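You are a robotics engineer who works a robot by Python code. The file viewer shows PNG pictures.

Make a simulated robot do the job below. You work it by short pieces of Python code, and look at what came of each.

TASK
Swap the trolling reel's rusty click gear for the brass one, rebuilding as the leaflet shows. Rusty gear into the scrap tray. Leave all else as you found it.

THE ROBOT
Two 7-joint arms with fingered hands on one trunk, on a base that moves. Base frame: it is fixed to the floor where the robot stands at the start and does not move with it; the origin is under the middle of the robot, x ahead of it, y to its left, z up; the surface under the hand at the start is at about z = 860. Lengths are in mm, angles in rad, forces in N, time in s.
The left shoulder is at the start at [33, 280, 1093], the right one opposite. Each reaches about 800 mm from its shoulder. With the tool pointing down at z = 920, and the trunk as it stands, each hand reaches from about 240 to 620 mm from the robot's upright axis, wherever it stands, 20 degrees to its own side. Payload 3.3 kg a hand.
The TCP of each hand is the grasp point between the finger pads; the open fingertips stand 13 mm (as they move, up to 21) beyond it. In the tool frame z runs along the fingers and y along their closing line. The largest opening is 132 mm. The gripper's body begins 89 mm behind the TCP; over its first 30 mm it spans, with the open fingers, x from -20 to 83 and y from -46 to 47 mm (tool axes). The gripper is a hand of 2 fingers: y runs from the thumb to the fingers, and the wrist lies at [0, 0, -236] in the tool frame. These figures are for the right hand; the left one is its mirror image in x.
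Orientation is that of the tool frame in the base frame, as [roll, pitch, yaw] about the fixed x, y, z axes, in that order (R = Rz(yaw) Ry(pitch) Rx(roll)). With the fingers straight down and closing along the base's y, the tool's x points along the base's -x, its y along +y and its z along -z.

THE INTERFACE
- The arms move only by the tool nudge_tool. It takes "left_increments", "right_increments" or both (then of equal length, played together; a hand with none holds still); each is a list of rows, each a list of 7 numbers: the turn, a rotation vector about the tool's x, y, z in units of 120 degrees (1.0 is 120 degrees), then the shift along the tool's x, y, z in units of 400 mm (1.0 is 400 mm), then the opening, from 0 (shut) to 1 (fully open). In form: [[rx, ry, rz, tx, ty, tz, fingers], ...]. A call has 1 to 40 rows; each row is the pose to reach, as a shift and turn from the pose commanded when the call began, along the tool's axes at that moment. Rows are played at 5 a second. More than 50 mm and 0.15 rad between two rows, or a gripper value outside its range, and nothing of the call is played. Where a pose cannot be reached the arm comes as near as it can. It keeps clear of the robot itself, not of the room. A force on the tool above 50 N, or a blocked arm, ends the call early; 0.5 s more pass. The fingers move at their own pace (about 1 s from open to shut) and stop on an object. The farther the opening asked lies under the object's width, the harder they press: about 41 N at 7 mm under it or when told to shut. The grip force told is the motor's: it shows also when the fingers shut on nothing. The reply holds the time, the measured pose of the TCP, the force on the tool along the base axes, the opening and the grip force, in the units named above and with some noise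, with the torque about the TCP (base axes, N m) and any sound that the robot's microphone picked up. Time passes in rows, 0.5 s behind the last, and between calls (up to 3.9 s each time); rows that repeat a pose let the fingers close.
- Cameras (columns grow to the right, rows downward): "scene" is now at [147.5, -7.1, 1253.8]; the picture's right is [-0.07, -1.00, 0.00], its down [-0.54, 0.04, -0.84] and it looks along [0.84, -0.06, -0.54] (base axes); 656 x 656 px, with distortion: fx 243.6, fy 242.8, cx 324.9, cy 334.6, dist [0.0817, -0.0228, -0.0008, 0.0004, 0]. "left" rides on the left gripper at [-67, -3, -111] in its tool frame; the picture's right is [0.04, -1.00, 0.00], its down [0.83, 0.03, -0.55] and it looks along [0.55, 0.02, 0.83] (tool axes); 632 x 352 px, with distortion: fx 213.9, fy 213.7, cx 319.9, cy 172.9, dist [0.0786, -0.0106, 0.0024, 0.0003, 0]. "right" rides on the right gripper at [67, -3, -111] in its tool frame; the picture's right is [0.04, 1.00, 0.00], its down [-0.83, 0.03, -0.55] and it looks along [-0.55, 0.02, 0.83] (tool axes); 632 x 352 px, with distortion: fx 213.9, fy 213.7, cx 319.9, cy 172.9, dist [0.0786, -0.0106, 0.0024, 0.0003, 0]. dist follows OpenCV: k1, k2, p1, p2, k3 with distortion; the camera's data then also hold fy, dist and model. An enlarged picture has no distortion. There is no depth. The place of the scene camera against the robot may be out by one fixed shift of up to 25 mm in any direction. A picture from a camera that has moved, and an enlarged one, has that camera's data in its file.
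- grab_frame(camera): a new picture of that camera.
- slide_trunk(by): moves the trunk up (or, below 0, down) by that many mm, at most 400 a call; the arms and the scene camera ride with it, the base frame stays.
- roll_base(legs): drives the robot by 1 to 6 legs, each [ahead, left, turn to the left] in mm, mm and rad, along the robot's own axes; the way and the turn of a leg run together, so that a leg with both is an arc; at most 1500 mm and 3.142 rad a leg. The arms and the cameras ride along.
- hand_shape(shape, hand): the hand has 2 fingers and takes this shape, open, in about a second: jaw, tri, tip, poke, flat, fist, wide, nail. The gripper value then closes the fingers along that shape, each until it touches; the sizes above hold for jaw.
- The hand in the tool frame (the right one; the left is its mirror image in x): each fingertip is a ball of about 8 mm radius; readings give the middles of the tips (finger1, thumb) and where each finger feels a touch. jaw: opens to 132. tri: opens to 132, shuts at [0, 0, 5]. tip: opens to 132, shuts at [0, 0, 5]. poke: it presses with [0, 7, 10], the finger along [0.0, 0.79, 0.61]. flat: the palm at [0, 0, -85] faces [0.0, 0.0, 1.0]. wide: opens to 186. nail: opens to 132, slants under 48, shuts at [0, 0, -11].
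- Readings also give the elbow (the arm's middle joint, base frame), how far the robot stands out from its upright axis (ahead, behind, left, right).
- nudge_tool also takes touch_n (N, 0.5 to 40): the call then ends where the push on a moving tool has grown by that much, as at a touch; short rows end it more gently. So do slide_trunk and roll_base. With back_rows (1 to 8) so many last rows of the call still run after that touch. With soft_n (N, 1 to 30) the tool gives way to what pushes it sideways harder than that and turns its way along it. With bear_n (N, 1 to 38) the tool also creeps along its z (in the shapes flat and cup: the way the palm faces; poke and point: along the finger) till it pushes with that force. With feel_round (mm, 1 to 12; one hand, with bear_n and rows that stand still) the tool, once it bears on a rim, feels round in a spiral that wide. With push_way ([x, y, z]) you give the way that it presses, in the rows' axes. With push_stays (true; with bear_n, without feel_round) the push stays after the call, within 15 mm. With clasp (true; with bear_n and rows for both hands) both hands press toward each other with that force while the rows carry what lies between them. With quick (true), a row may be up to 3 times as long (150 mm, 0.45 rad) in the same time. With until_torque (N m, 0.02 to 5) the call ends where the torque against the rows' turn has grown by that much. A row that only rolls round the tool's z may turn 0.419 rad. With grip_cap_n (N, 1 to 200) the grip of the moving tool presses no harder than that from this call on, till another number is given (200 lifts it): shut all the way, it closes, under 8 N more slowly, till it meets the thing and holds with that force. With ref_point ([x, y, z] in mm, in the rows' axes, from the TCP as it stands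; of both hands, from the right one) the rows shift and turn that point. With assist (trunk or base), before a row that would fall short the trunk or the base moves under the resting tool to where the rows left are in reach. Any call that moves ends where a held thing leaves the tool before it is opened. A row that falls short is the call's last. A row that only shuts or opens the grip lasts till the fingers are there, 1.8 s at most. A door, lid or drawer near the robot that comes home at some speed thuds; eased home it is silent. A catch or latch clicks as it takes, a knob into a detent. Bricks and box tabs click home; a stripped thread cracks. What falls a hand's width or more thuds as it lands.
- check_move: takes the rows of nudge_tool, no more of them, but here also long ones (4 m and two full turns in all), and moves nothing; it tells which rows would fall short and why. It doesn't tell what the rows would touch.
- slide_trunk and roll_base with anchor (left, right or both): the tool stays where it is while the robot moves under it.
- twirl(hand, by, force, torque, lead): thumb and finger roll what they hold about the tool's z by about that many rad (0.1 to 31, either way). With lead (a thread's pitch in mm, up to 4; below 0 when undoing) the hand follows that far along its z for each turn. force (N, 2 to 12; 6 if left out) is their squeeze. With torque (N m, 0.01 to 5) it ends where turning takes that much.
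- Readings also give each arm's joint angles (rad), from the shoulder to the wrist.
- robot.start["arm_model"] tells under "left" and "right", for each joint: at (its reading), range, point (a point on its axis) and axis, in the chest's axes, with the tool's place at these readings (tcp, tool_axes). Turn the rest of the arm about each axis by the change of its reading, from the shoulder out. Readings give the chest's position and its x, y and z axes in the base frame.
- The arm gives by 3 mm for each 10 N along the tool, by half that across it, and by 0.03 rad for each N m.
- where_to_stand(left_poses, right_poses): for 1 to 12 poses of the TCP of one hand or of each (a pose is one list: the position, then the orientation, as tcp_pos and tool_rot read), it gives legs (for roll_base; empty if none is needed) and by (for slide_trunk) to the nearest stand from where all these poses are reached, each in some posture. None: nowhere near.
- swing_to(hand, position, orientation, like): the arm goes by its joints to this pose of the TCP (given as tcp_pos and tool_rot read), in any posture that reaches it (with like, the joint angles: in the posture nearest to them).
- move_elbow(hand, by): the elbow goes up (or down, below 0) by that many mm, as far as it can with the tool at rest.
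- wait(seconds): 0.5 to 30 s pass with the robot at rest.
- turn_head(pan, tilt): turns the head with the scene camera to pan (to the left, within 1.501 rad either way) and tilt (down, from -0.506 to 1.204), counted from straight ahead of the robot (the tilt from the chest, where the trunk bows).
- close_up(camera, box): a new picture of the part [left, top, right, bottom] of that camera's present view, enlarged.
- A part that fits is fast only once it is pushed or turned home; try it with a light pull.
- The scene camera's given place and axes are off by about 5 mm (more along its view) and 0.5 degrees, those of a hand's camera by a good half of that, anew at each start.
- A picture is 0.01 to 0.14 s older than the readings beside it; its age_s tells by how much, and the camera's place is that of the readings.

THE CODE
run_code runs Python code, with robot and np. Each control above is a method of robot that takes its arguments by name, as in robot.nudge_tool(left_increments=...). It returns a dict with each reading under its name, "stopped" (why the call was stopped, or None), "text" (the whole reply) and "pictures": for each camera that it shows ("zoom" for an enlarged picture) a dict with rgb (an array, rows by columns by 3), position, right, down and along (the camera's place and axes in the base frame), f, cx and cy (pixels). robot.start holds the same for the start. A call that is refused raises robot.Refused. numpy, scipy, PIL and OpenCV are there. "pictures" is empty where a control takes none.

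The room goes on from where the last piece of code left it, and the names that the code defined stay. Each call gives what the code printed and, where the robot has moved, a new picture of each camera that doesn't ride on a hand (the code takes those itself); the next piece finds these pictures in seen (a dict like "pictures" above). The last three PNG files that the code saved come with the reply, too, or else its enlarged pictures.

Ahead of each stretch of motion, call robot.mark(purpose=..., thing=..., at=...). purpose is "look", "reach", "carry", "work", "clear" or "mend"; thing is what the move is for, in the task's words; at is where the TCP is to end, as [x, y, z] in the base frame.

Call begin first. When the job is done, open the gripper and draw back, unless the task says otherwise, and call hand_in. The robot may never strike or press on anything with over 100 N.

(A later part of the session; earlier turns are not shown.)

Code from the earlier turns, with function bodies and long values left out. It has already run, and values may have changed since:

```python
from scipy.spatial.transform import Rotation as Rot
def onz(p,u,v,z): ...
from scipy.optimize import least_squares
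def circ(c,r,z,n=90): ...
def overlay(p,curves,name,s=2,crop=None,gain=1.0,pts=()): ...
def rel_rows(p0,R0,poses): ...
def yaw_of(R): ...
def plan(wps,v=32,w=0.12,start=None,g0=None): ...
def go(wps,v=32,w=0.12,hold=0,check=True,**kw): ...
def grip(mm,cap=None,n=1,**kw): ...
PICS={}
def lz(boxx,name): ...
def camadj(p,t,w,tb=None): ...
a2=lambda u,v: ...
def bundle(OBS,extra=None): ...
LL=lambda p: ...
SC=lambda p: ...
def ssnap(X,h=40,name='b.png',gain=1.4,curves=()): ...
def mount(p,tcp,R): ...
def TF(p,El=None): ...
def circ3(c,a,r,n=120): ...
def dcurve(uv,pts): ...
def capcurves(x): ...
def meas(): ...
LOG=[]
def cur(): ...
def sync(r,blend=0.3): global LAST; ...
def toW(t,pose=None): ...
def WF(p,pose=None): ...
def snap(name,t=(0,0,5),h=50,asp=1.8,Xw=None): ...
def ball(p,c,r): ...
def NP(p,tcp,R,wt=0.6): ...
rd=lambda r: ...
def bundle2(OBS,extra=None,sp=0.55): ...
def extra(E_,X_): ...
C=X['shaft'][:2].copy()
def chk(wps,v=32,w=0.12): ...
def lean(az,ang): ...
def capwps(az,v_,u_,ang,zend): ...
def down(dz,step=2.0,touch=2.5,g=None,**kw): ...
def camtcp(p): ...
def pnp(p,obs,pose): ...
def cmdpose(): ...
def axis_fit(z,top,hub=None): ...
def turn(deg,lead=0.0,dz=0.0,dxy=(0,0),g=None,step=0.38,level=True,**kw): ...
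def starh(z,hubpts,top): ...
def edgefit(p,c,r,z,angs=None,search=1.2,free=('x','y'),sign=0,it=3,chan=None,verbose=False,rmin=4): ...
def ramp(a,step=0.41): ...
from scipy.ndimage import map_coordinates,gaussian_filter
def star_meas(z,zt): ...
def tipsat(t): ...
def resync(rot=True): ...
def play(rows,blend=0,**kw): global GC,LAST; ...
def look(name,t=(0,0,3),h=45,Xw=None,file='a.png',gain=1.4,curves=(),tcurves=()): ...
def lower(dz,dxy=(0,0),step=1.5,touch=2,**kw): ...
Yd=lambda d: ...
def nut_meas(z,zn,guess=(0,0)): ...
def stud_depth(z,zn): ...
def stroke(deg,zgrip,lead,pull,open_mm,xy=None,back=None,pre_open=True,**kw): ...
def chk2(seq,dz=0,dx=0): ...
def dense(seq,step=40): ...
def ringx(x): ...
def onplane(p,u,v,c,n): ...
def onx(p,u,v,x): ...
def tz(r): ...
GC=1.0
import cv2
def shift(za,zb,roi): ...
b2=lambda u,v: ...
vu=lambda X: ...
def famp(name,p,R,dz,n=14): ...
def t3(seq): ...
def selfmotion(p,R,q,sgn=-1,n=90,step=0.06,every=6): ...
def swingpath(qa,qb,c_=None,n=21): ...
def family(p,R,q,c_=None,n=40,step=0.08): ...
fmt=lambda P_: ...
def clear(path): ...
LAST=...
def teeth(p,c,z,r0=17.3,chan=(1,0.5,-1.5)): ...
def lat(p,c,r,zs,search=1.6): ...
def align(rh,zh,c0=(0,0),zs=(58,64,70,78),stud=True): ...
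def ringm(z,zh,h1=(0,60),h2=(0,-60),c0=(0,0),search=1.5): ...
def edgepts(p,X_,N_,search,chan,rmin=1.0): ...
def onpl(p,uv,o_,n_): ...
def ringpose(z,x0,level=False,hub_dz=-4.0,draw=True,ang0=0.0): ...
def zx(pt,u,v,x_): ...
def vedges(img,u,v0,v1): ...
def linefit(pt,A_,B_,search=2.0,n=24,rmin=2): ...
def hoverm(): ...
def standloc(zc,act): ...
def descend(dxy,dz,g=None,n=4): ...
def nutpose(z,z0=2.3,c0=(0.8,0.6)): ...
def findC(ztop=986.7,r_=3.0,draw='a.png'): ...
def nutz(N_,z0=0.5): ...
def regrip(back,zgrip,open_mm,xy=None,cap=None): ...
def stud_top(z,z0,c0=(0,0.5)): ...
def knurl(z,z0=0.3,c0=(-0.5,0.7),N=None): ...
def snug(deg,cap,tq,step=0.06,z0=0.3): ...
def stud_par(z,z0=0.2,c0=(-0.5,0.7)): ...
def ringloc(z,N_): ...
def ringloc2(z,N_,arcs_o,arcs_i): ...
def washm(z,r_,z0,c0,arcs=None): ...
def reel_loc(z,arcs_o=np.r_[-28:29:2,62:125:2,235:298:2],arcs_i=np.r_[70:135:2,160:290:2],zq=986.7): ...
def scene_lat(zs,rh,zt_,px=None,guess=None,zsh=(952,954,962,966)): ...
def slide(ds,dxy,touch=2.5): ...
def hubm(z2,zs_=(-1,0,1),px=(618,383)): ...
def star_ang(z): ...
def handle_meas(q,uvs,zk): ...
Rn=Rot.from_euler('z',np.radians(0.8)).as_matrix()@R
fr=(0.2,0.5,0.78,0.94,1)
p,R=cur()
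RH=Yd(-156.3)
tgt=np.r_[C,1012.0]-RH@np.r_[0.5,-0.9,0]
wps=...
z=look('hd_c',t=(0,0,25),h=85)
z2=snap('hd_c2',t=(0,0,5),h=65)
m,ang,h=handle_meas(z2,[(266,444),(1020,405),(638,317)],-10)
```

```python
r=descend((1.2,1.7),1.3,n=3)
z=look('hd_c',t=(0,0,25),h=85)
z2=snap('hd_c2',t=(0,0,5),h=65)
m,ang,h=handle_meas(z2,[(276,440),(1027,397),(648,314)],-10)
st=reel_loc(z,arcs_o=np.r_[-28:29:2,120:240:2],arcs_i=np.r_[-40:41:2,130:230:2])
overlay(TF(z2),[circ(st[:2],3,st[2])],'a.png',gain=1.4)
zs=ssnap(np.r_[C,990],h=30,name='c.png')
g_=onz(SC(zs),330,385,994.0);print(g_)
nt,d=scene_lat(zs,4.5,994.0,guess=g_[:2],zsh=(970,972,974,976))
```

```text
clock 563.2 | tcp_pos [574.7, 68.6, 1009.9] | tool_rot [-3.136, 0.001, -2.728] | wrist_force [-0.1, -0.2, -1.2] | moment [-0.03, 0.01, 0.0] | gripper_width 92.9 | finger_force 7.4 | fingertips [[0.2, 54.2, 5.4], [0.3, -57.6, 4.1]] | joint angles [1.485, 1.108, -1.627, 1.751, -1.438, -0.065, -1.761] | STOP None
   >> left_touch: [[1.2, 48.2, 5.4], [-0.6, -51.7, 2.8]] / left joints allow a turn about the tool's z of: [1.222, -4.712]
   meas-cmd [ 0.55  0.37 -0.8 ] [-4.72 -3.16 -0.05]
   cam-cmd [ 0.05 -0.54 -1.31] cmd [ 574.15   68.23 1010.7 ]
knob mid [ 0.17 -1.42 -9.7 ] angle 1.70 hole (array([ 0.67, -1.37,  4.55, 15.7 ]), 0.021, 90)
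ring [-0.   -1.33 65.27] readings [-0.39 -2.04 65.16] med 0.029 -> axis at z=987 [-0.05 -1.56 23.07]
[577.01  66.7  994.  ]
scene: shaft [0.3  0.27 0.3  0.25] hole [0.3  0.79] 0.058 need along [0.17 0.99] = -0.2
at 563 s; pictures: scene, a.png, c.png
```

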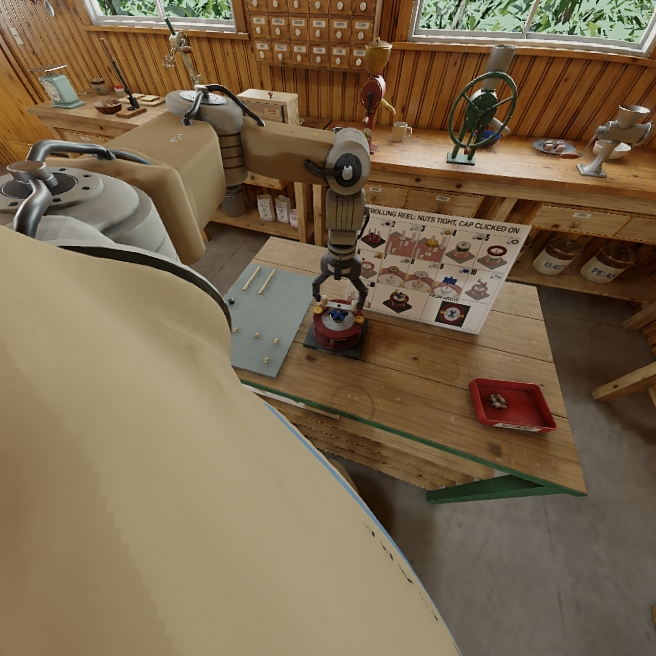

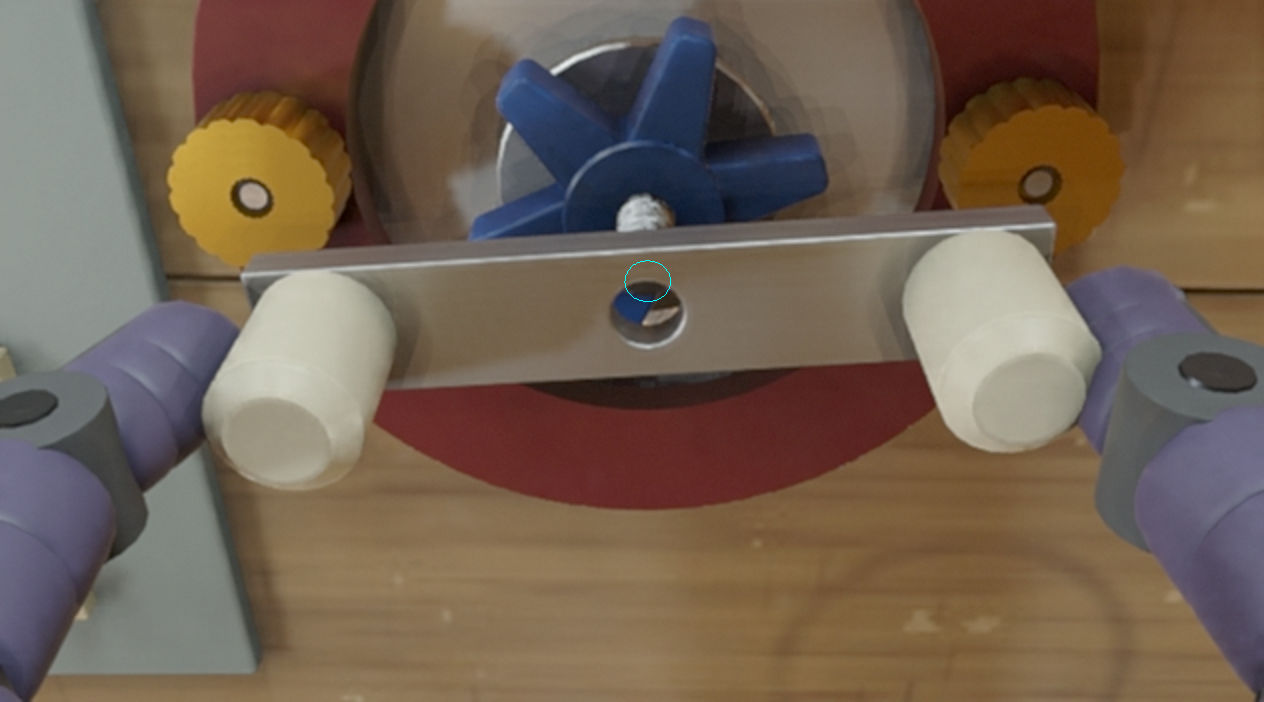

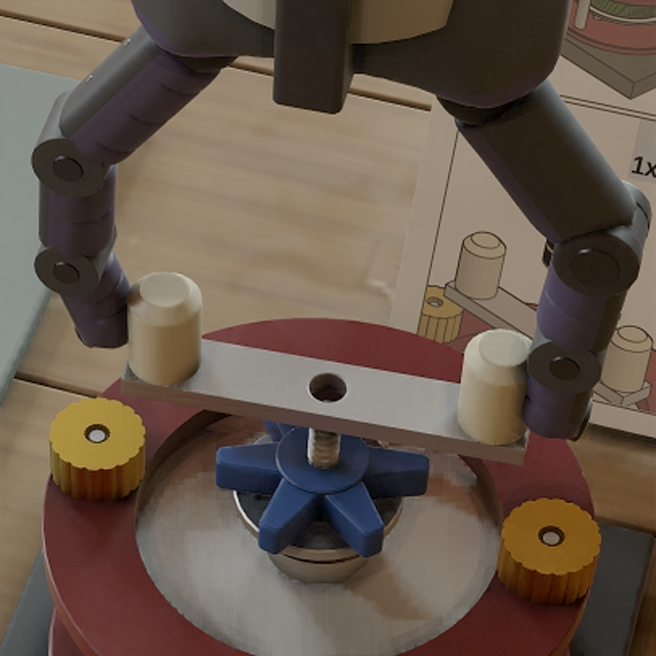

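```python
r=slide([0.8,2.2,3.8,6,9,12.5,15.5,17.5,19,20.2,21.2,22.2],(-0.6,-0.2),touch=2.5)
print(r['stopped'])
z=look('hd_d',t=(0,0,5),h=65)
zs=ssnap(np.r_[C,975],h=30,name='b.png')
```

```text
clock 566.4 | tcp_pos [574.0, 67.8, 989.4] | tool_rot [-3.138, 0.001, -2.728] | wrist_force [0.7, 0.1, 1.0] | moment [0.02, 0.01, 0.02] | gripper_width 89.6 | finger_force 6.6 | fingertips [[0.1, 53.0, 5.3], [0.5, -55.1, 5.1]] | joint angles [1.435, 1.098, -1.641, 1.723, -1.384, -0.093, -1.782] | STOP stopped in row 12 (left hand): the force on the tool changed by as much as was asked; the commanded pose now lies on the row's line, as far along as the tool got
   >> left_touch: [[1.6, 47.7, 4.6], [-0.1, -50.2, 4.2]] / left joints allow a turn about the tool's z of: [1.222, -4.712] / stopped in row 12 (left hand): the force on the tool changed by as much as was asked; the commanded pose now lies on the row's line, as far along as the tool got
   resync [574.85  68.25 989.87] moved [ 0.07 -0.04  1.37] 
   meas-cmd [-0.85 -0.45 -0.47] [-2.89 -2.36 -0.05]
stopped in row 12 (left hand): the force on the tool changed by as much as was asked; the commanded pose now lies on the row's line, as far along as the tool got
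   cam-cmd [0.44 0.28 0.08] cmd [574.85  68.25 989.87]
at 566 s; pictures: scene, a.png, b.png
```

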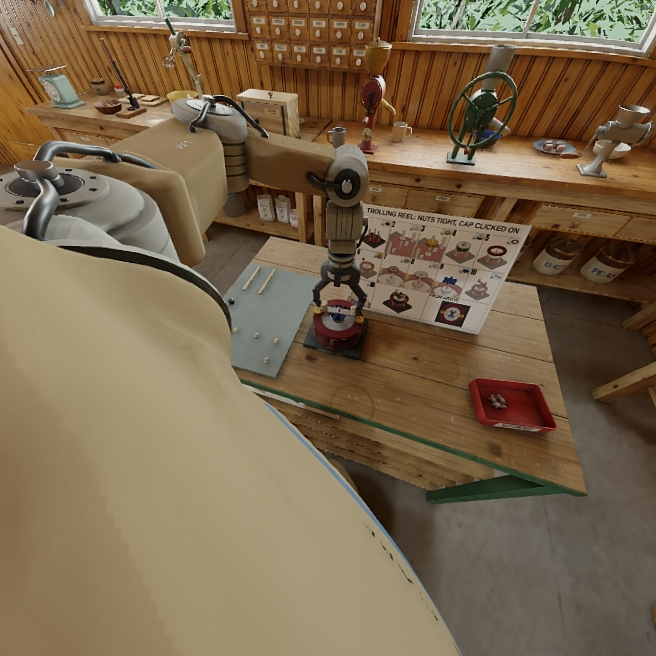

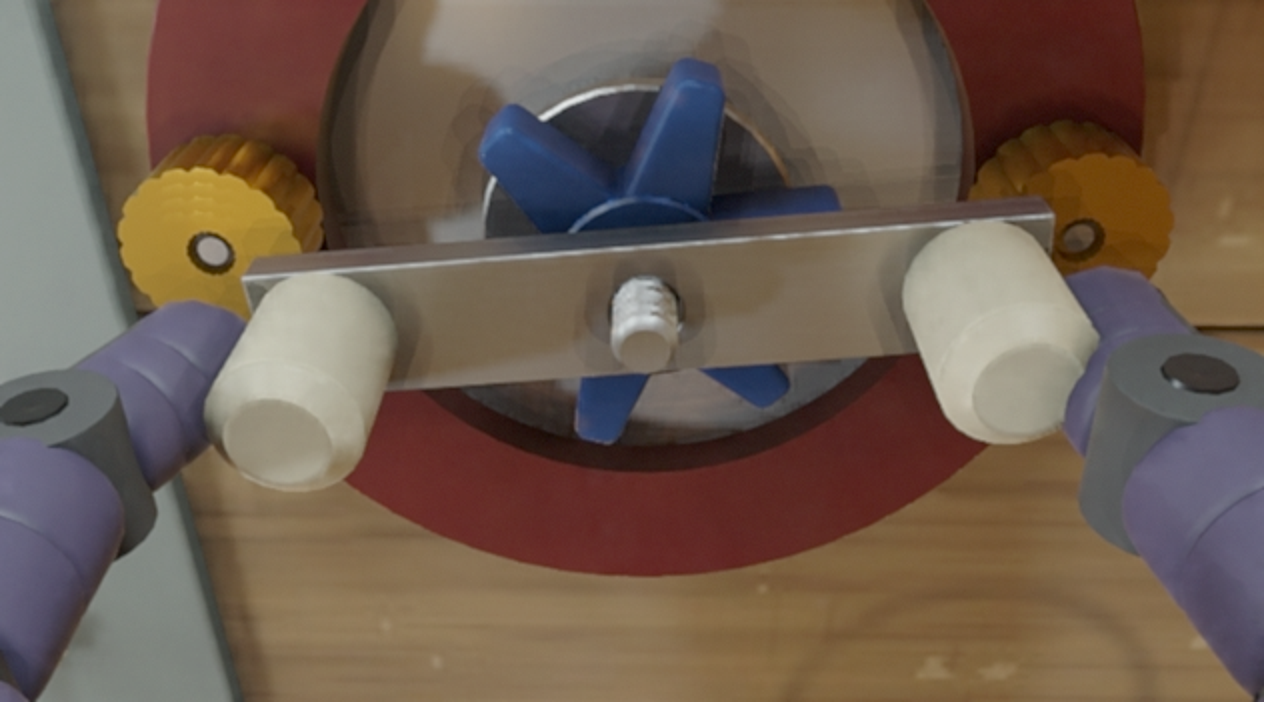

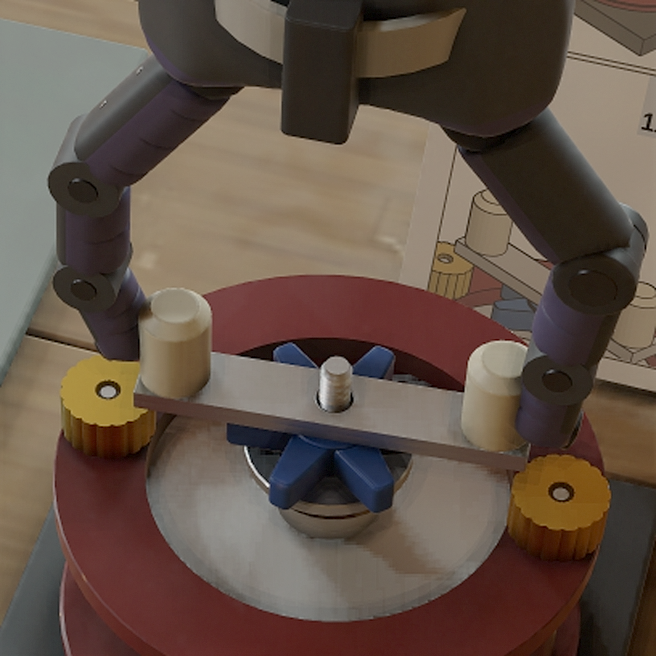

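```python
for i,q in enumerate(LOG):
    t=q['text']
    if any(w in t.lower() for w in ('pop','click','sound','crack','thud')):
        print(i,[l for l in t.split('\n') if any(w in l.lower() for w in ('pop','click','sound','crack','thud','stopped'))],q['clock'],q['left_tcp_pos'],q['left_wrist_force'],q['left_finger_force'],q['left_gripper_width'])
for q in LOG[:14]: print(q['clock'],q['left_tcp_pos'],q['left_wrist_force'],q['left_finger_force'],q['left_gripper_width'],q['stopped'])
print([ (k,PICS[k].get('tcp')) for k in PICS if 'cap' in k])
```

```text
21.1 [571.1, 79.1, 1007.7] [-0.4, 0.5, 0.1] 0.0 27.4 None
22.6 [568.8, 77.8, 984.3] [-0.2, -0.6, 1.0] 0.1 25.4 None
23.2 [568.7, 79.8, 989.2] [-0.1, 0.1, 0.0] 0.1 25.4 None
24.3 [568.7, 79.9, 989.2] [-1.0, -0.8, -0.2] 4.6 13.9 None
29.8 [453.9, 414.1, 887.7] [-0.4, 0.1, 0.1] 5.1 11.7 None
32.0 [454.9, 414.6, 878.4] [0.1, 0.8, 2.9] 4.4 11.6 stopped in row 9 (left hand): the force on the tool changed by as much as was asked; the commanded pose now lies on the row's line, as far along as the tool got
34.0 [454.6, 413.8, 879.2] [0.0, -0.5, -0.9] 0.0 28.1 None
41.4 [577.7, 62.4, 1014.9] [0.1, -0.6, 0.1] 0.0 111.5 None
42.9 [576.7, 68.1, 990.2] [0.9, 0.9, 0.2] 0.0 109.1 None
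44.2 [576.8, 68.2, 990.2] [-1.2, 0.3, 0.3] 8.2 94.2 None
48.6 [328.7, 288.2, 894.3] [0.6, -0.2, 0.1] 8.6 92.6 None
50.2 [329.9, 287.6, 890.4] [-0.3, -0.3, -0.1] 7.9 92.2 stopped in row 5 (left hand): the force on the tool changed by as much as was asked; the commanded pose now lies on the row's line, as far along as the tool got
51.3 [329.8, 287.7, 890.5] [0.4, 0.3, 0.6] 0.0 108.1 None
55.2 [576.5, 67.3, 992.1] [-0.6, 0.9, 0.2] 0.0 46.0 None
[('cap_hover', array([ 570.7,   66. , 1031.3])), ('cap_hover_full', array([ 570.7,   66. , 1031.3])), ('cap_pre', array([575.9,  65.2, 986.6])), ('cap_pre_full', array([575.9,  65.2, 986.6])), ('cap_grip', array([576.9,  65.3, 986.4])), ('cap_grip_full', array([576.9,  65.3, 986.4])), ('cap_up', array([576.6,  66.1, 998. ])), ('cap_up_full', array([576.6,  66.1, 998. ])), ('cap_lost', array([576.6,  66.1, 998. ])), ('cap_lost_full', array([576.6,  66.1, 998. ])), ('capside_l', array([576.6,  66.1, 998. ])), ('cap2_hover', array([ 572.2 ,   79.52, 1007.91])), ('cap2_pre', array([569.87,  77.94, 985.29])), ('cap2_wide', array([569.87,  77.94, 985.29])), ('cap2_grip', array([568.99,  80.23, 989.15])), ('cap2_mat', array([454.29, 412.8 , 888.61])), ('cap2_down', array([454.9, 414.6, 878.4])), ('cap2_rel', array([454.81, 414.36, 879.06]))]
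at 566 s; pictures: none, as the robot has not moved
```

```python
overlay(TF(PICS['cap_pre']),[],'a.png',gain=1.5);overlay(TF(PICS['cap2_rel']),[],'b.png',gain=1.5);overlay(TF(PICS['cap_up']),[],'c.png',gain=1.5)
print(np.degrees(yaw_of(PICS['cap2_rel']['R'])),PICS['cap2_rel']['R'])
```

```text
-91.20939754260361 [[-0.01 -1.    0.02]
 [-0.34  0.02  0.94]
 [-0.94 -0.   -0.34]]
at 566 s; pictures: a.png, b.png, c.png
```

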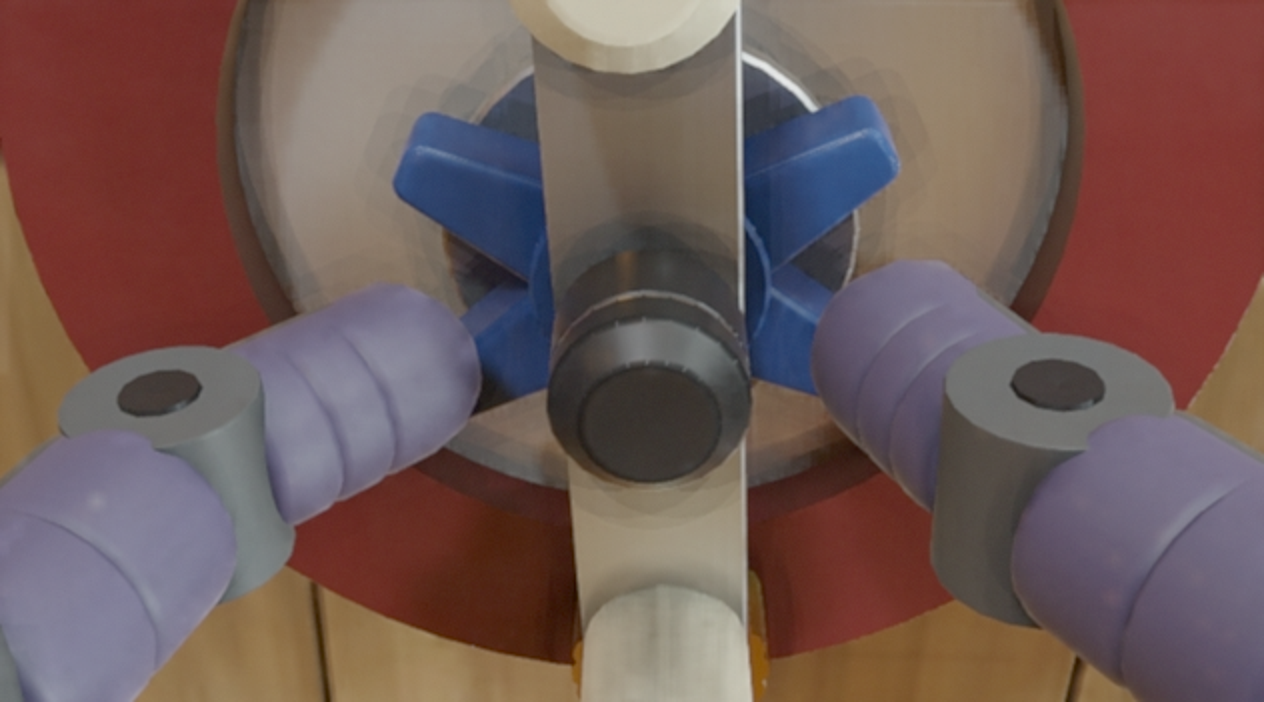

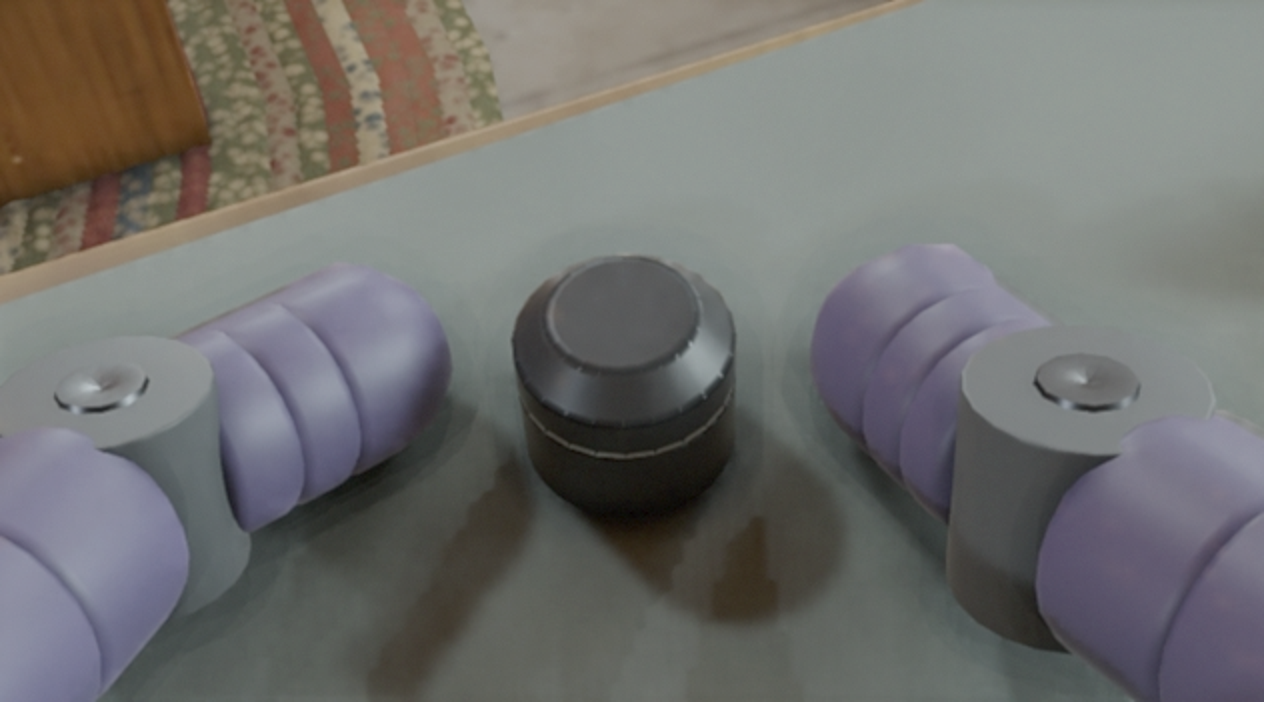

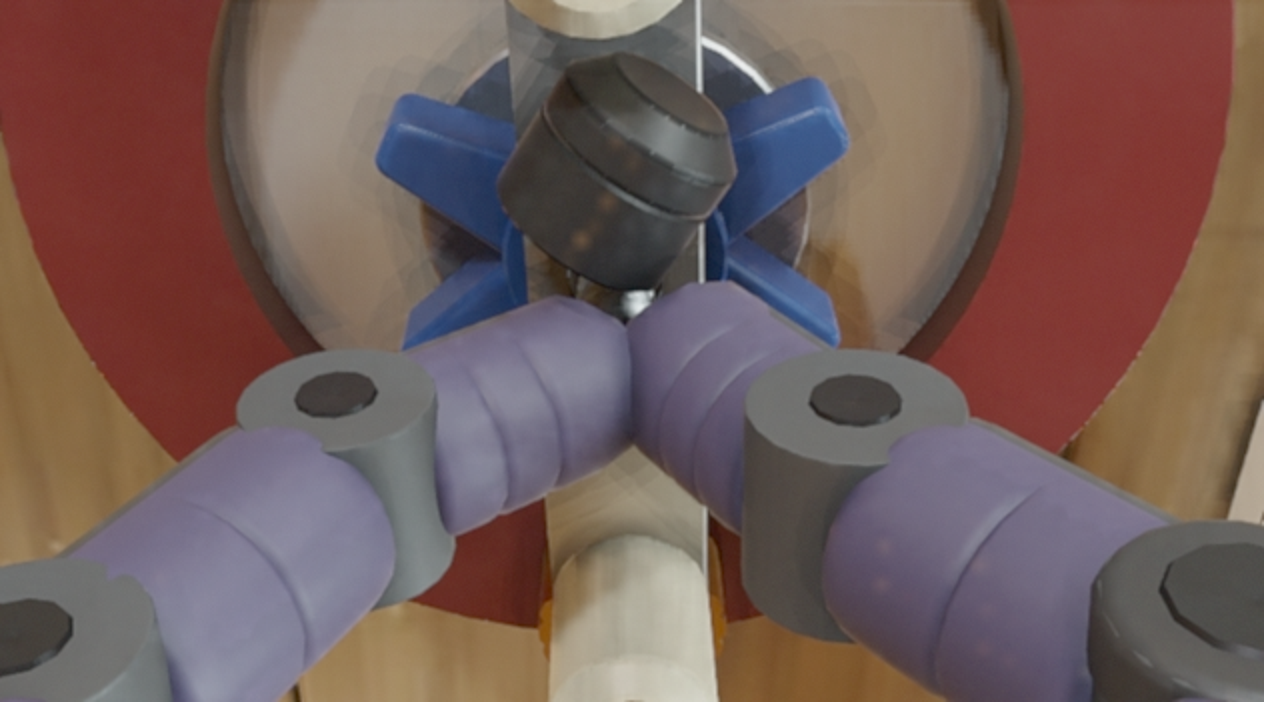

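```python
zc=ssnap(np.r_[454.3,419,877],h=25,name='b.png',gain=1.6,curves=[circ((454.3,419),8.7,869.5),circ((454.3,419),5.8,885)])
```

```text
at 566 s; pictures: b.png
```

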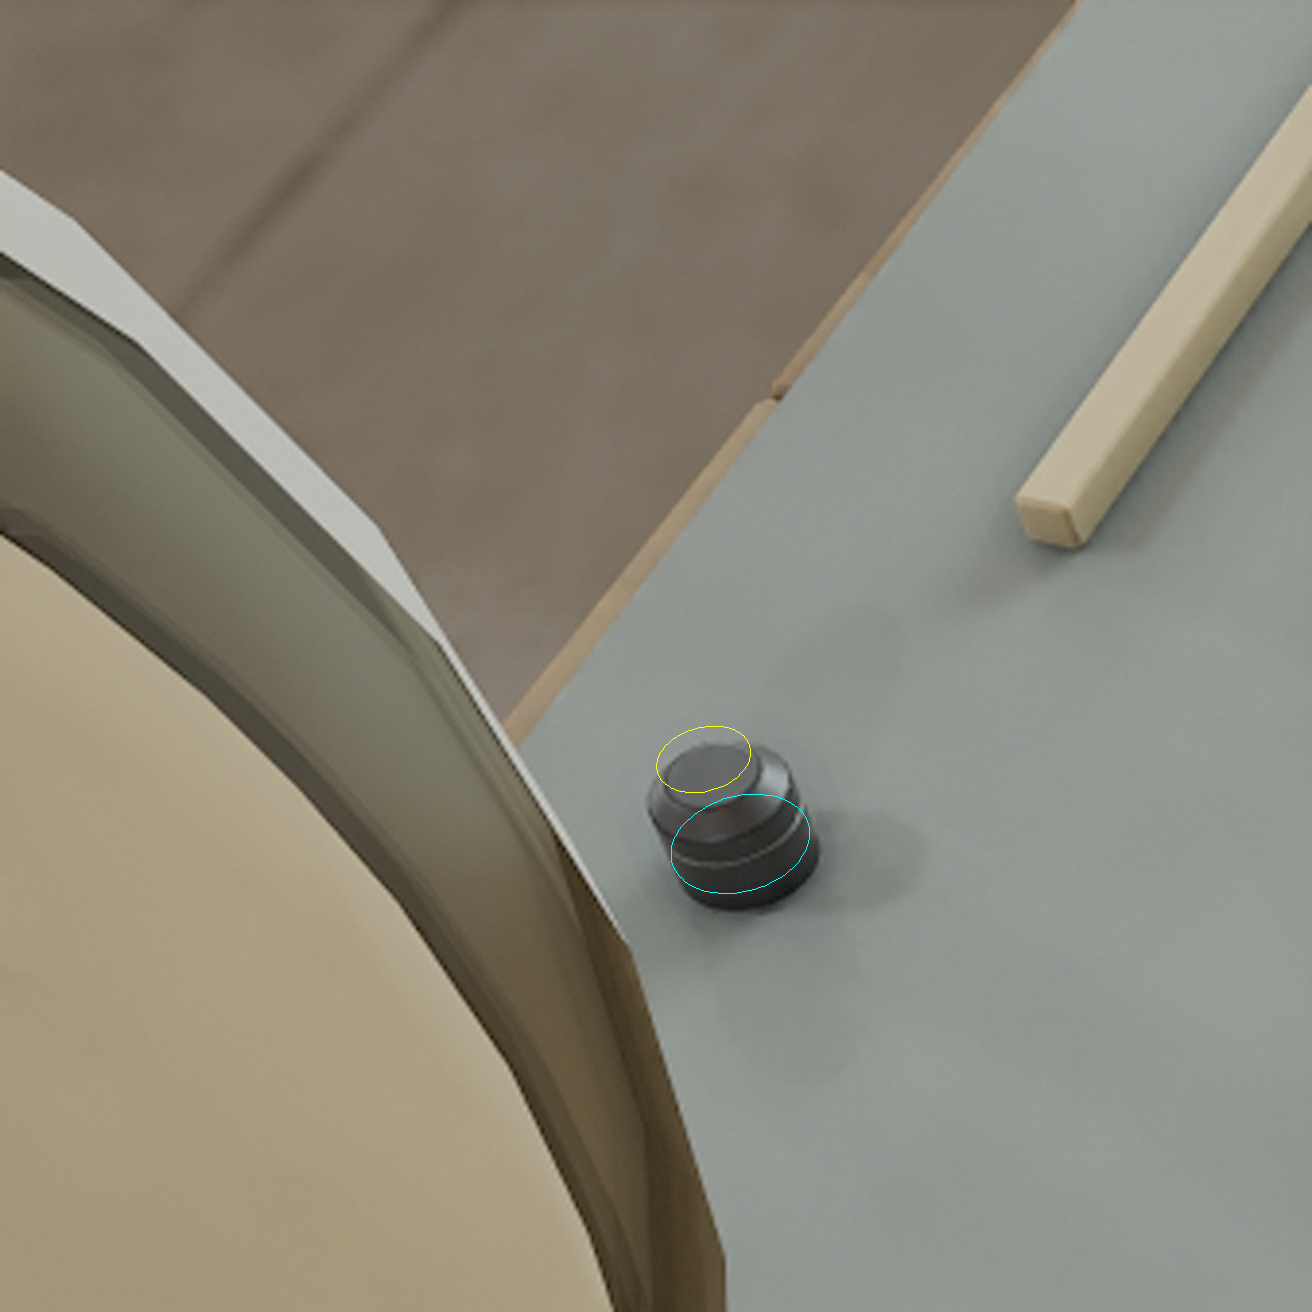

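```python
p,R=cur()
Rn=Rot.from_euler('z',np.radians(-3.0)).as_matrix()@R
r=play(rel_rows(p,R,[(p,Rn,0),(p,Rn,0),(p+[0,0,0.5],Rn,110/132),(p+[0,0,2],Rn,110/132)]))
p,R=cur()
robot.mark(purpose='clear',thing='handle',at=[p[0],p[1],1022])
r0=None
pc=np.array([454.0,417.8]);RC=Yd(-67.5)
wps=[(np.r_[p[:2],1026],R,110,12),(np.r_[pc*0.85+p[:2]*0.15,990],Yd(-78),32,40),(np.r_[pc,906],RC,30,0)]
robot.mark(purpose='reach',thing='black cap',at=[pc[0],pc[1],884])
if chk(wps,w=0.14): r=go(wps,w=0.14)
z=look('cap_h',Xw=np.r_[pc,880],h=45)
zs=ssnap(np.r_[C,975],h=30)
```

```text
clock 568.3 | tcp_pos [575.9, 68.0, 991.5] | tool_rot [-3.136, -0.003, -2.781] | wrist_force [0.6, 0.1, -0.1] | moment [-0.02, -0.01, -0.01] | gripper_width 110.2 | finger_force 0.0 | fingertips [[0.2, 62.6, 6.5], [0.0, -63.9, 4.7]] | joint angles [1.442, 1.096, -1.641, 1.717, -1.389, -0.086, -1.838] | STOP None
   >> left joints allow a turn about the tool's z of: [1.222, -4.887]
   meas-cmd [ 1.05 -0.25 -0.37] [-6.29  0.83 -0.68]
16 every row is in reach
  clock 572.0 | tcp_pos [452.4, 417.3, 905.7] | tool_rot [3.141, -0.001, -1.178] | wrist_force [-0.3, -0.5, -0.2] | moment [0.01, 0.03, -0.02] | gripper_width 28.8 | finger_force 0.0 | fingertips [[-0.7, 22.8, 4.9], [-0.3, -23.7, 4.8]] | joint angles [1.419, 1.574, -2.365, 1.063, -0.682, 0.407, -1.164] | STOP None
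   >> left joints allow a turn about the tool's z of: [1.745, -4.014]
   meas-cmd [-1.6 -0.5 -0.3] [-1.15  0.16  0.1 ]
   cam-cmd [-1.7   0.95 -1.91] cmd [454.  417.8 906. ]
at 572 s; pictures: scene, a.png, b.png
```

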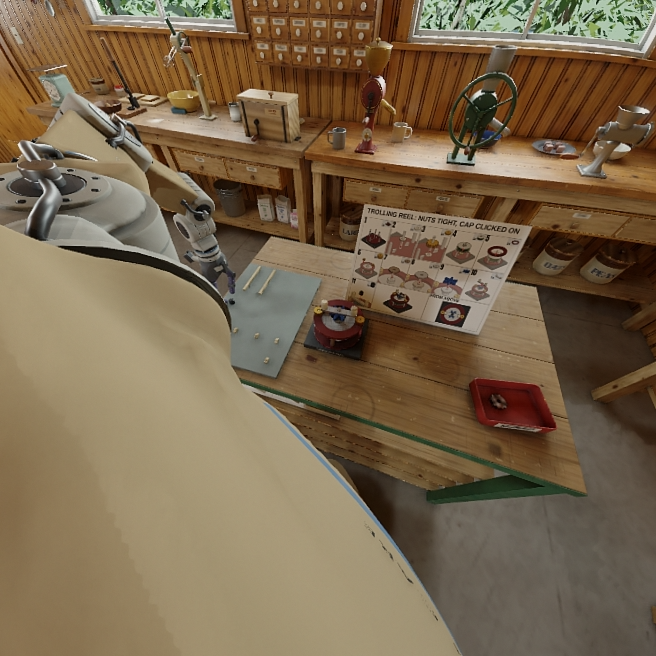

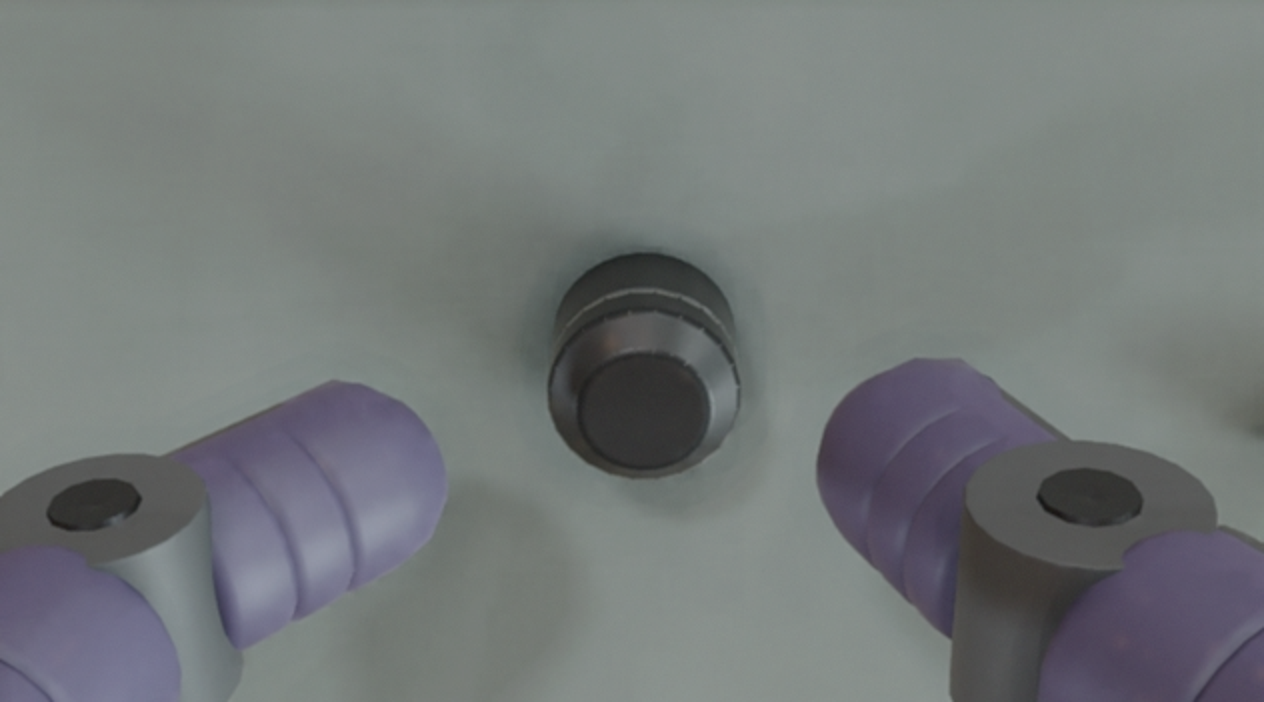

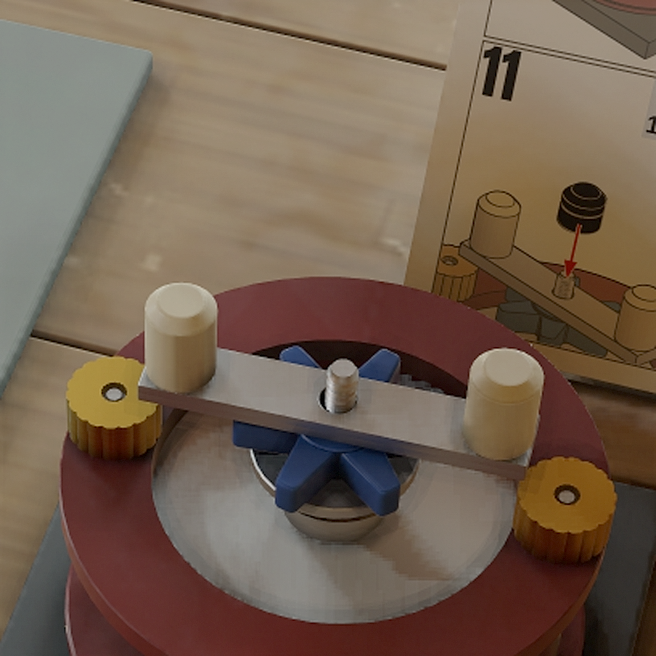

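```python
def capm(q,px,zs_):
    pt=TF(q)
    for zz in zs_:
        g=onz(pt,*a2(*px),zz)
        t=edgefit(pt,g[:2],5.8,zz,search=1.0,free=('x','y','r'),rmin=1)
        s=edgefit(pt,t[0][:2],8.7,zz+3.2,search=0.8,free=('x','y','r'),angs=np.r_[50:311:5],rmin=1)
        b=edgefit(pt,t[0][:2],8.7,zz+15.5,search=1.5,free=('z',),angs=np.r_[130:231:5],rmin=1)
        print(zz,'top',t[0],t[1],'shoulder',s[0],s[1],'bottom',b[0],b[1])
capm(z,(644,411),(19,20,21,22))
print('seated ref');capm(PICS['cap_pre'],(651,421),(-8,-7,-6))
print(z['act'])
```

```text
19 top [ 2.43 -0.51  6.11 19.  ] 0.034 shoulder [ 2.76 -0.39  8.68 22.2 ] 0.062 bottom [ 2.43 -0.51  8.7  34.7 ] 0.021
20 top [ 2.98 -0.49  6.16 20.  ] 0.033 shoulder [ 3.3  -0.36  8.74 23.2 ] 0.062 bottom [ 2.98 -0.49  8.7  35.99] 0.021
21 top [ 3.53 -0.47  6.21 21.  ] 0.032 shoulder [ 3.84 -0.34  8.81 24.2 ] 0.063 bottom [ 3.53 -0.47  8.7  37.27] 0.019
22 top [ 4.07 -0.44  6.25 22.  ] 0.033 shoulder [ 4.39 -0.33  8.87 25.2 ] 0.063 bottom [ 4.07 -0.44  8.7  38.56] 0.036
seated ref
-8 top [-1.3  -0.17  6.15 -8.  ] 0.036 shoulder [-0.87 -0.05  8.7  -4.8 ] 0.092 bottom [-1.3  -0.17  8.7   7.32] 0.063
-7 top [-0.65 -0.14  6.2  -7.  ] 0.038 shoulder [-0.23 -0.02  8.78 -3.8 ] 0.093 bottom [-0.65 -0.14  8.7   8.64] 0.057
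-6 top [ 0.   -0.1   6.26 -6.  ] 0.036 shoulder [ 0.4   0.03  8.85 -2.8 ] 0.095 bottom [ 0.   -0.1   8.7   9.97] 0.069
[452.35 418.02 904.89]
at 572 s; pictures: none, as the robot has not moved
```

```python
pt=TF(z);img=gaussian_filter(z['rgb'].astype(float),(0.6,0.6,0))
cam=np.array(pt['position'],float)
def ray(u,v):
    q=onz(pt,u,v,0.0)-cam;return q/np.linalg.norm(q)
def ballfit(cpx,angs,y0):
    P=[]
    for a in np.radians(angs):
        rr=np.linspace(32,62,121);u=cpx[0]/2+rr*np.cos(a);v=cpx[1]/2+rr*np.sin(a)
        val=map_coordinates(img[...,1]-img[...,2]*0.5-img[...,0]*0.5,[v,u],order=1)
        j=np.argmax(np.gradient(gaussian_filter(val,2)));P.append((u[j],v[j]))
    D=np.array([ray(*q) for q in P])
    def f(x,zz):
        c=np.r_[x[0],x[1],zz]-cam;return np.linalg.norm(np.cross(D,c),axis=1)-x[2]
    for zz in (4,5,6):
        s=least_squares(f,[0,y0,8],args=(zz,),loss='cauchy',f_scale=0.1);print(zz,s.x,np.median(abs(s.fun)).round(3))
    return P
P1=ballfit((350,478),np.r_[-80:35:4],23);P2=ballfit((915,462),np.r_[145:262:4],-23)
print(LAST['left_fingertips'])
```

```text
Traceback (most recent call last):
  File "code244", line 17, in <module>
    P1=ballfit((350,478),np.r_[-80:35:4],23);P2=ballfit((915,462),np.r_[145:262:4],-23)
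  File "code244", line 11, in ballfit
    D=np.array([ray(*q) for q in P])
                ~~~^^^^
  File "code244", line 4, in ray
    q=onz(pt,u,v,0.0)-cam;return q/np.linalg.norm(q)
      ~~~^^^^^^^^^^^^
  File "code5", line 14, in onz
    o,d=ray(p,u,v); return o+d*(z-o[2])/d[2]
        ~~~^^^^^^^
TypeError: ray() takes 2 positional arguments but 3 were given
at 572 s; pictures: none, as the robot has not moved
```

```python
def ray(p,u,v):
    fy=p.get('fy',p['f'])
    if 'dist' in p and p['dist'] is not None and np.any(p['dist']):
        K=np.array([[p['f'],0,p['cx']],[0,fy,p['cy']],[0,0,1]])
        x,y=cv2.undistortPointsIter(np.array([[[u,v]]],float),K,np.array(p['dist']),None,None,(3,100,1e-9))[0,0]
    else:
        x,y=(u-p['cx'])/p['f'],(v-p['cy'])/fy
    d=x*np.array(p['right'])+y*np.array(p['down'])+np.array(p['along'])
    return np.array(p['position'],float),d/np.linalg.norm(d)
def ballfit_(q,cpx,angs,y0):
    pt=TF(q);im_=gaussian_filter(q['rgb'].astype(float),(0.6,0.6,0));P=[];o_=np.array(pt['position'],float)
    for a in np.radians(angs):
        rr=np.linspace(32,62,121);u=cpx[0]/2+rr*np.cos(a);v=cpx[1]/2+rr*np.sin(a)
        val=map_coordinates(im_[...,1]-im_[...,2]*0.5-im_[...,0]*0.5,[v,u],order=1)
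        j=np.argmax(np.gradient(gaussian_filter(val,2)));P.append((u[j],v[j]))
    D=np.array([ray(pt,*q_)[1] for q_ in P])
    def f(x,zz):
        c=np.r_[x[0],x[1],zz]-o_;return np.linalg.norm(np.cross(D,c),axis=1)-x[2]
    for zz in (4,5,6):
        s=least_squares(f,[0,y0,8],args=(zz,),loss='cauchy',f_scale=0.1);print(zz,s.x,np.median(abs(s.fun)).round(3))
ballfit_(z,(350,478),np.r_[-80:35:4],23);ballfit_(z,(915,462),np.r_[145:262:4],-23)
print(LAST['left_fingertips'])
```

```text
4 [-0.02 23.64  7.98] 0.039
5 [ 0.57 23.87  8.05] 0.039
6 [ 1.17 24.1   8.11] 0.039
4 [  0.13 -23.17   8.29] 0.032
5 [  0.73 -23.33   8.36] 0.032
6 [  1.32 -23.5    8.43] 0.032
[[-0.7, 22.8, 4.9], [-0.3, -23.7, 4.8]]
at 572 s; pictures: none, as the robot has not moved
```

```python
r=descend((2.55,-0.65),20.5,n=4)
z=look('cap_g0',t=(0,0,3),h=40)
```

```text
clock 573.2 | tcp_pos [454.5, 414.5, 884.5] | tool_rot [3.141, -0.001, -1.178] | wrist_force [0.2, -0.6, 0.4] | moment [0.02, 0.03, 0.02] | gripper_width 28.8 | finger_force 0.0 | fingertips [[-0.7, 22.8, 4.9], [-0.3, -23.7, 4.8]] | joint angles [1.274, 1.515, -2.358, 1.044, -0.536, 0.445, -1.056] | STOP None
   >> left joints allow a turn about the tool's z of: [1.92, -4.014]
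   meas-cmd [-1.08 -1.19 -1.  ] [-1.15  0.16  0.1 ]
   cam-cmd [-1.94 -0.1  -2.63] cmd [455.58 415.69 885.5 ]
at 573 s; pictures: scene, a.png
```

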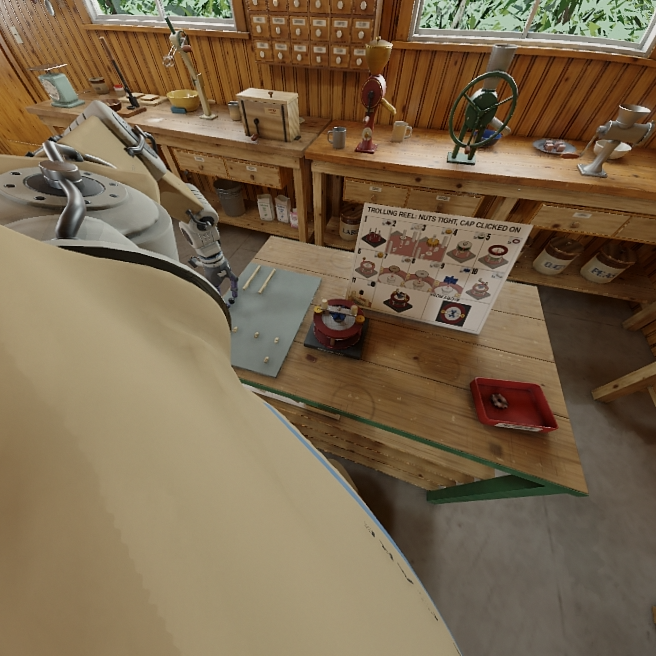

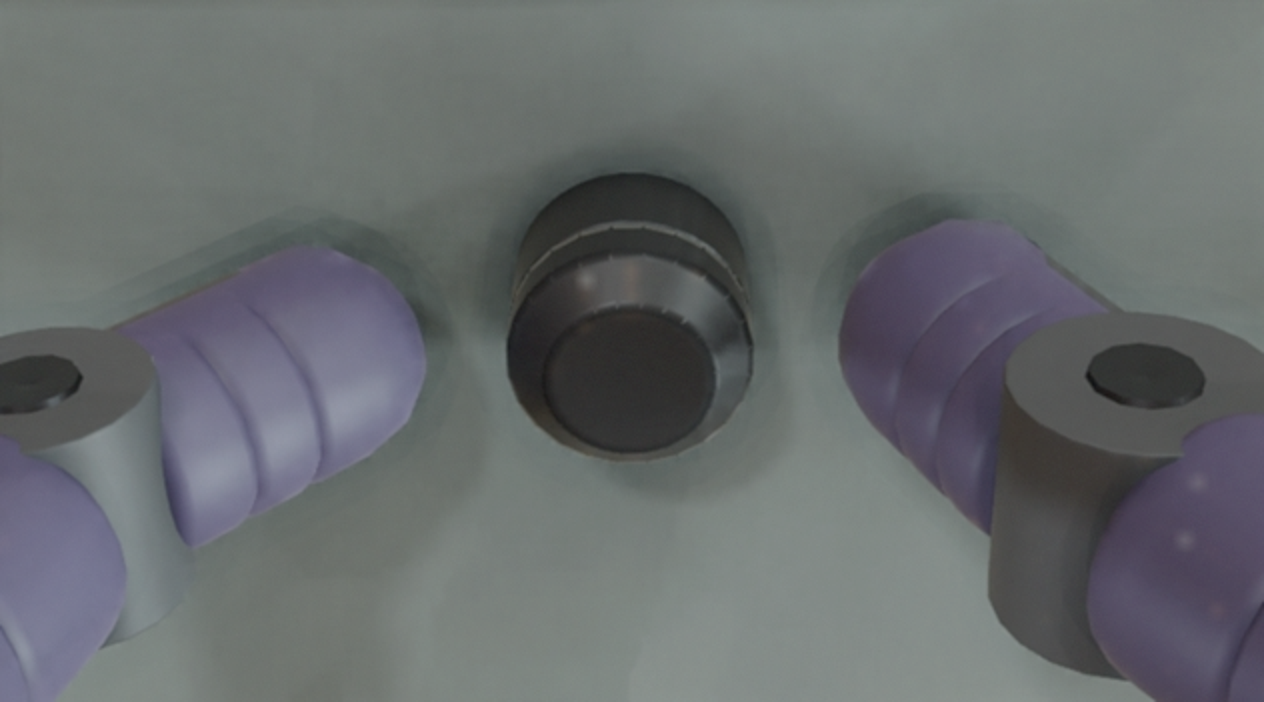

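```python
capm(z,(630,378),(-2,-1,0))
```

```text
-2 top [-1.07  0.4   6.13 -2.  ] 0.033 shoulder [-0.64  0.43  8.75  1.2 ] 0.082 bottom [-1.07  0.4   8.7  13.48] 0.021
-1 top [-0.46  0.44  6.18 -1.  ] 0.032 shoulder [-0.05  0.46  8.83  2.2 ] 0.09 bottom [-0.46  0.44  8.7  14.8 ] 0.034
0 top [0.16 0.48 6.24 0.  ] 0.033 shoulder [0.59 0.53 8.86 3.2 ] 0.105 bottom [ 0.16  0.48  8.7  16.13] 0.04
at 573 s; pictures: none, as the robot has not moved
```

```python
r=play([[0,0,0,-1.0/400,0.1/400,0,22/132],[0,0,0,-1.0/400,0.1/400,0,22/132]],grip_cap_n=5)
z=look('cap_g0b',t=(0,0,3),h=40)
capm(z,(630,388),(-2,-1.3,-0.5))
```

```text
clock 574.0 | tcp_pos [454.3, 414.4, 884.1] | tool_rot [3.141, -0.001, -1.178] | wrist_force [0.5, 0.5, 0.6] | moment [0.01, 0.01, 0.02] | gripper_width 22.1 | finger_force 0.0 | fingertips [[0.0, 19.4, 5.8], [0.3, -19.7, 5.2]] | joint angles [1.271, 1.515, -2.36, 1.044, -0.534, 0.445, -1.054] | STOP None
   >> left joints allow a turn about the tool's z of: [1.92, -4.014]
   meas-cmd [-0.8  -2.18 -1.4 ] [-1.15  0.16  0.1 ]
   cam-cmd [-1.63 -1.1  -2.94] cmd [455.1  416.58 885.5 ]
-2 top [-0.89  0.19  6.16 -2.  ] 0.034 shoulder [-0.44  0.24  8.72  1.2 ] 0.099 bottom [-0.89  0.19  8.7  13.6 ] 0.023
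-1.3 top [-0.46  0.21  6.19 -1.3 ] 0.033 shoulder [-0.02  0.26  8.77  1.9 ] 0.099 bottom [-0.46  0.21  8.7  14.53] 0.037
-0.5 top [ 0.04  0.24  6.24 -0.5 ] 0.035 shoulder [0.47 0.29 8.83 2.7 ] 0.102 bottom [ 0.04  0.24  8.7  15.59] 0.043
at 574 s; pictures: scene, a.png
```

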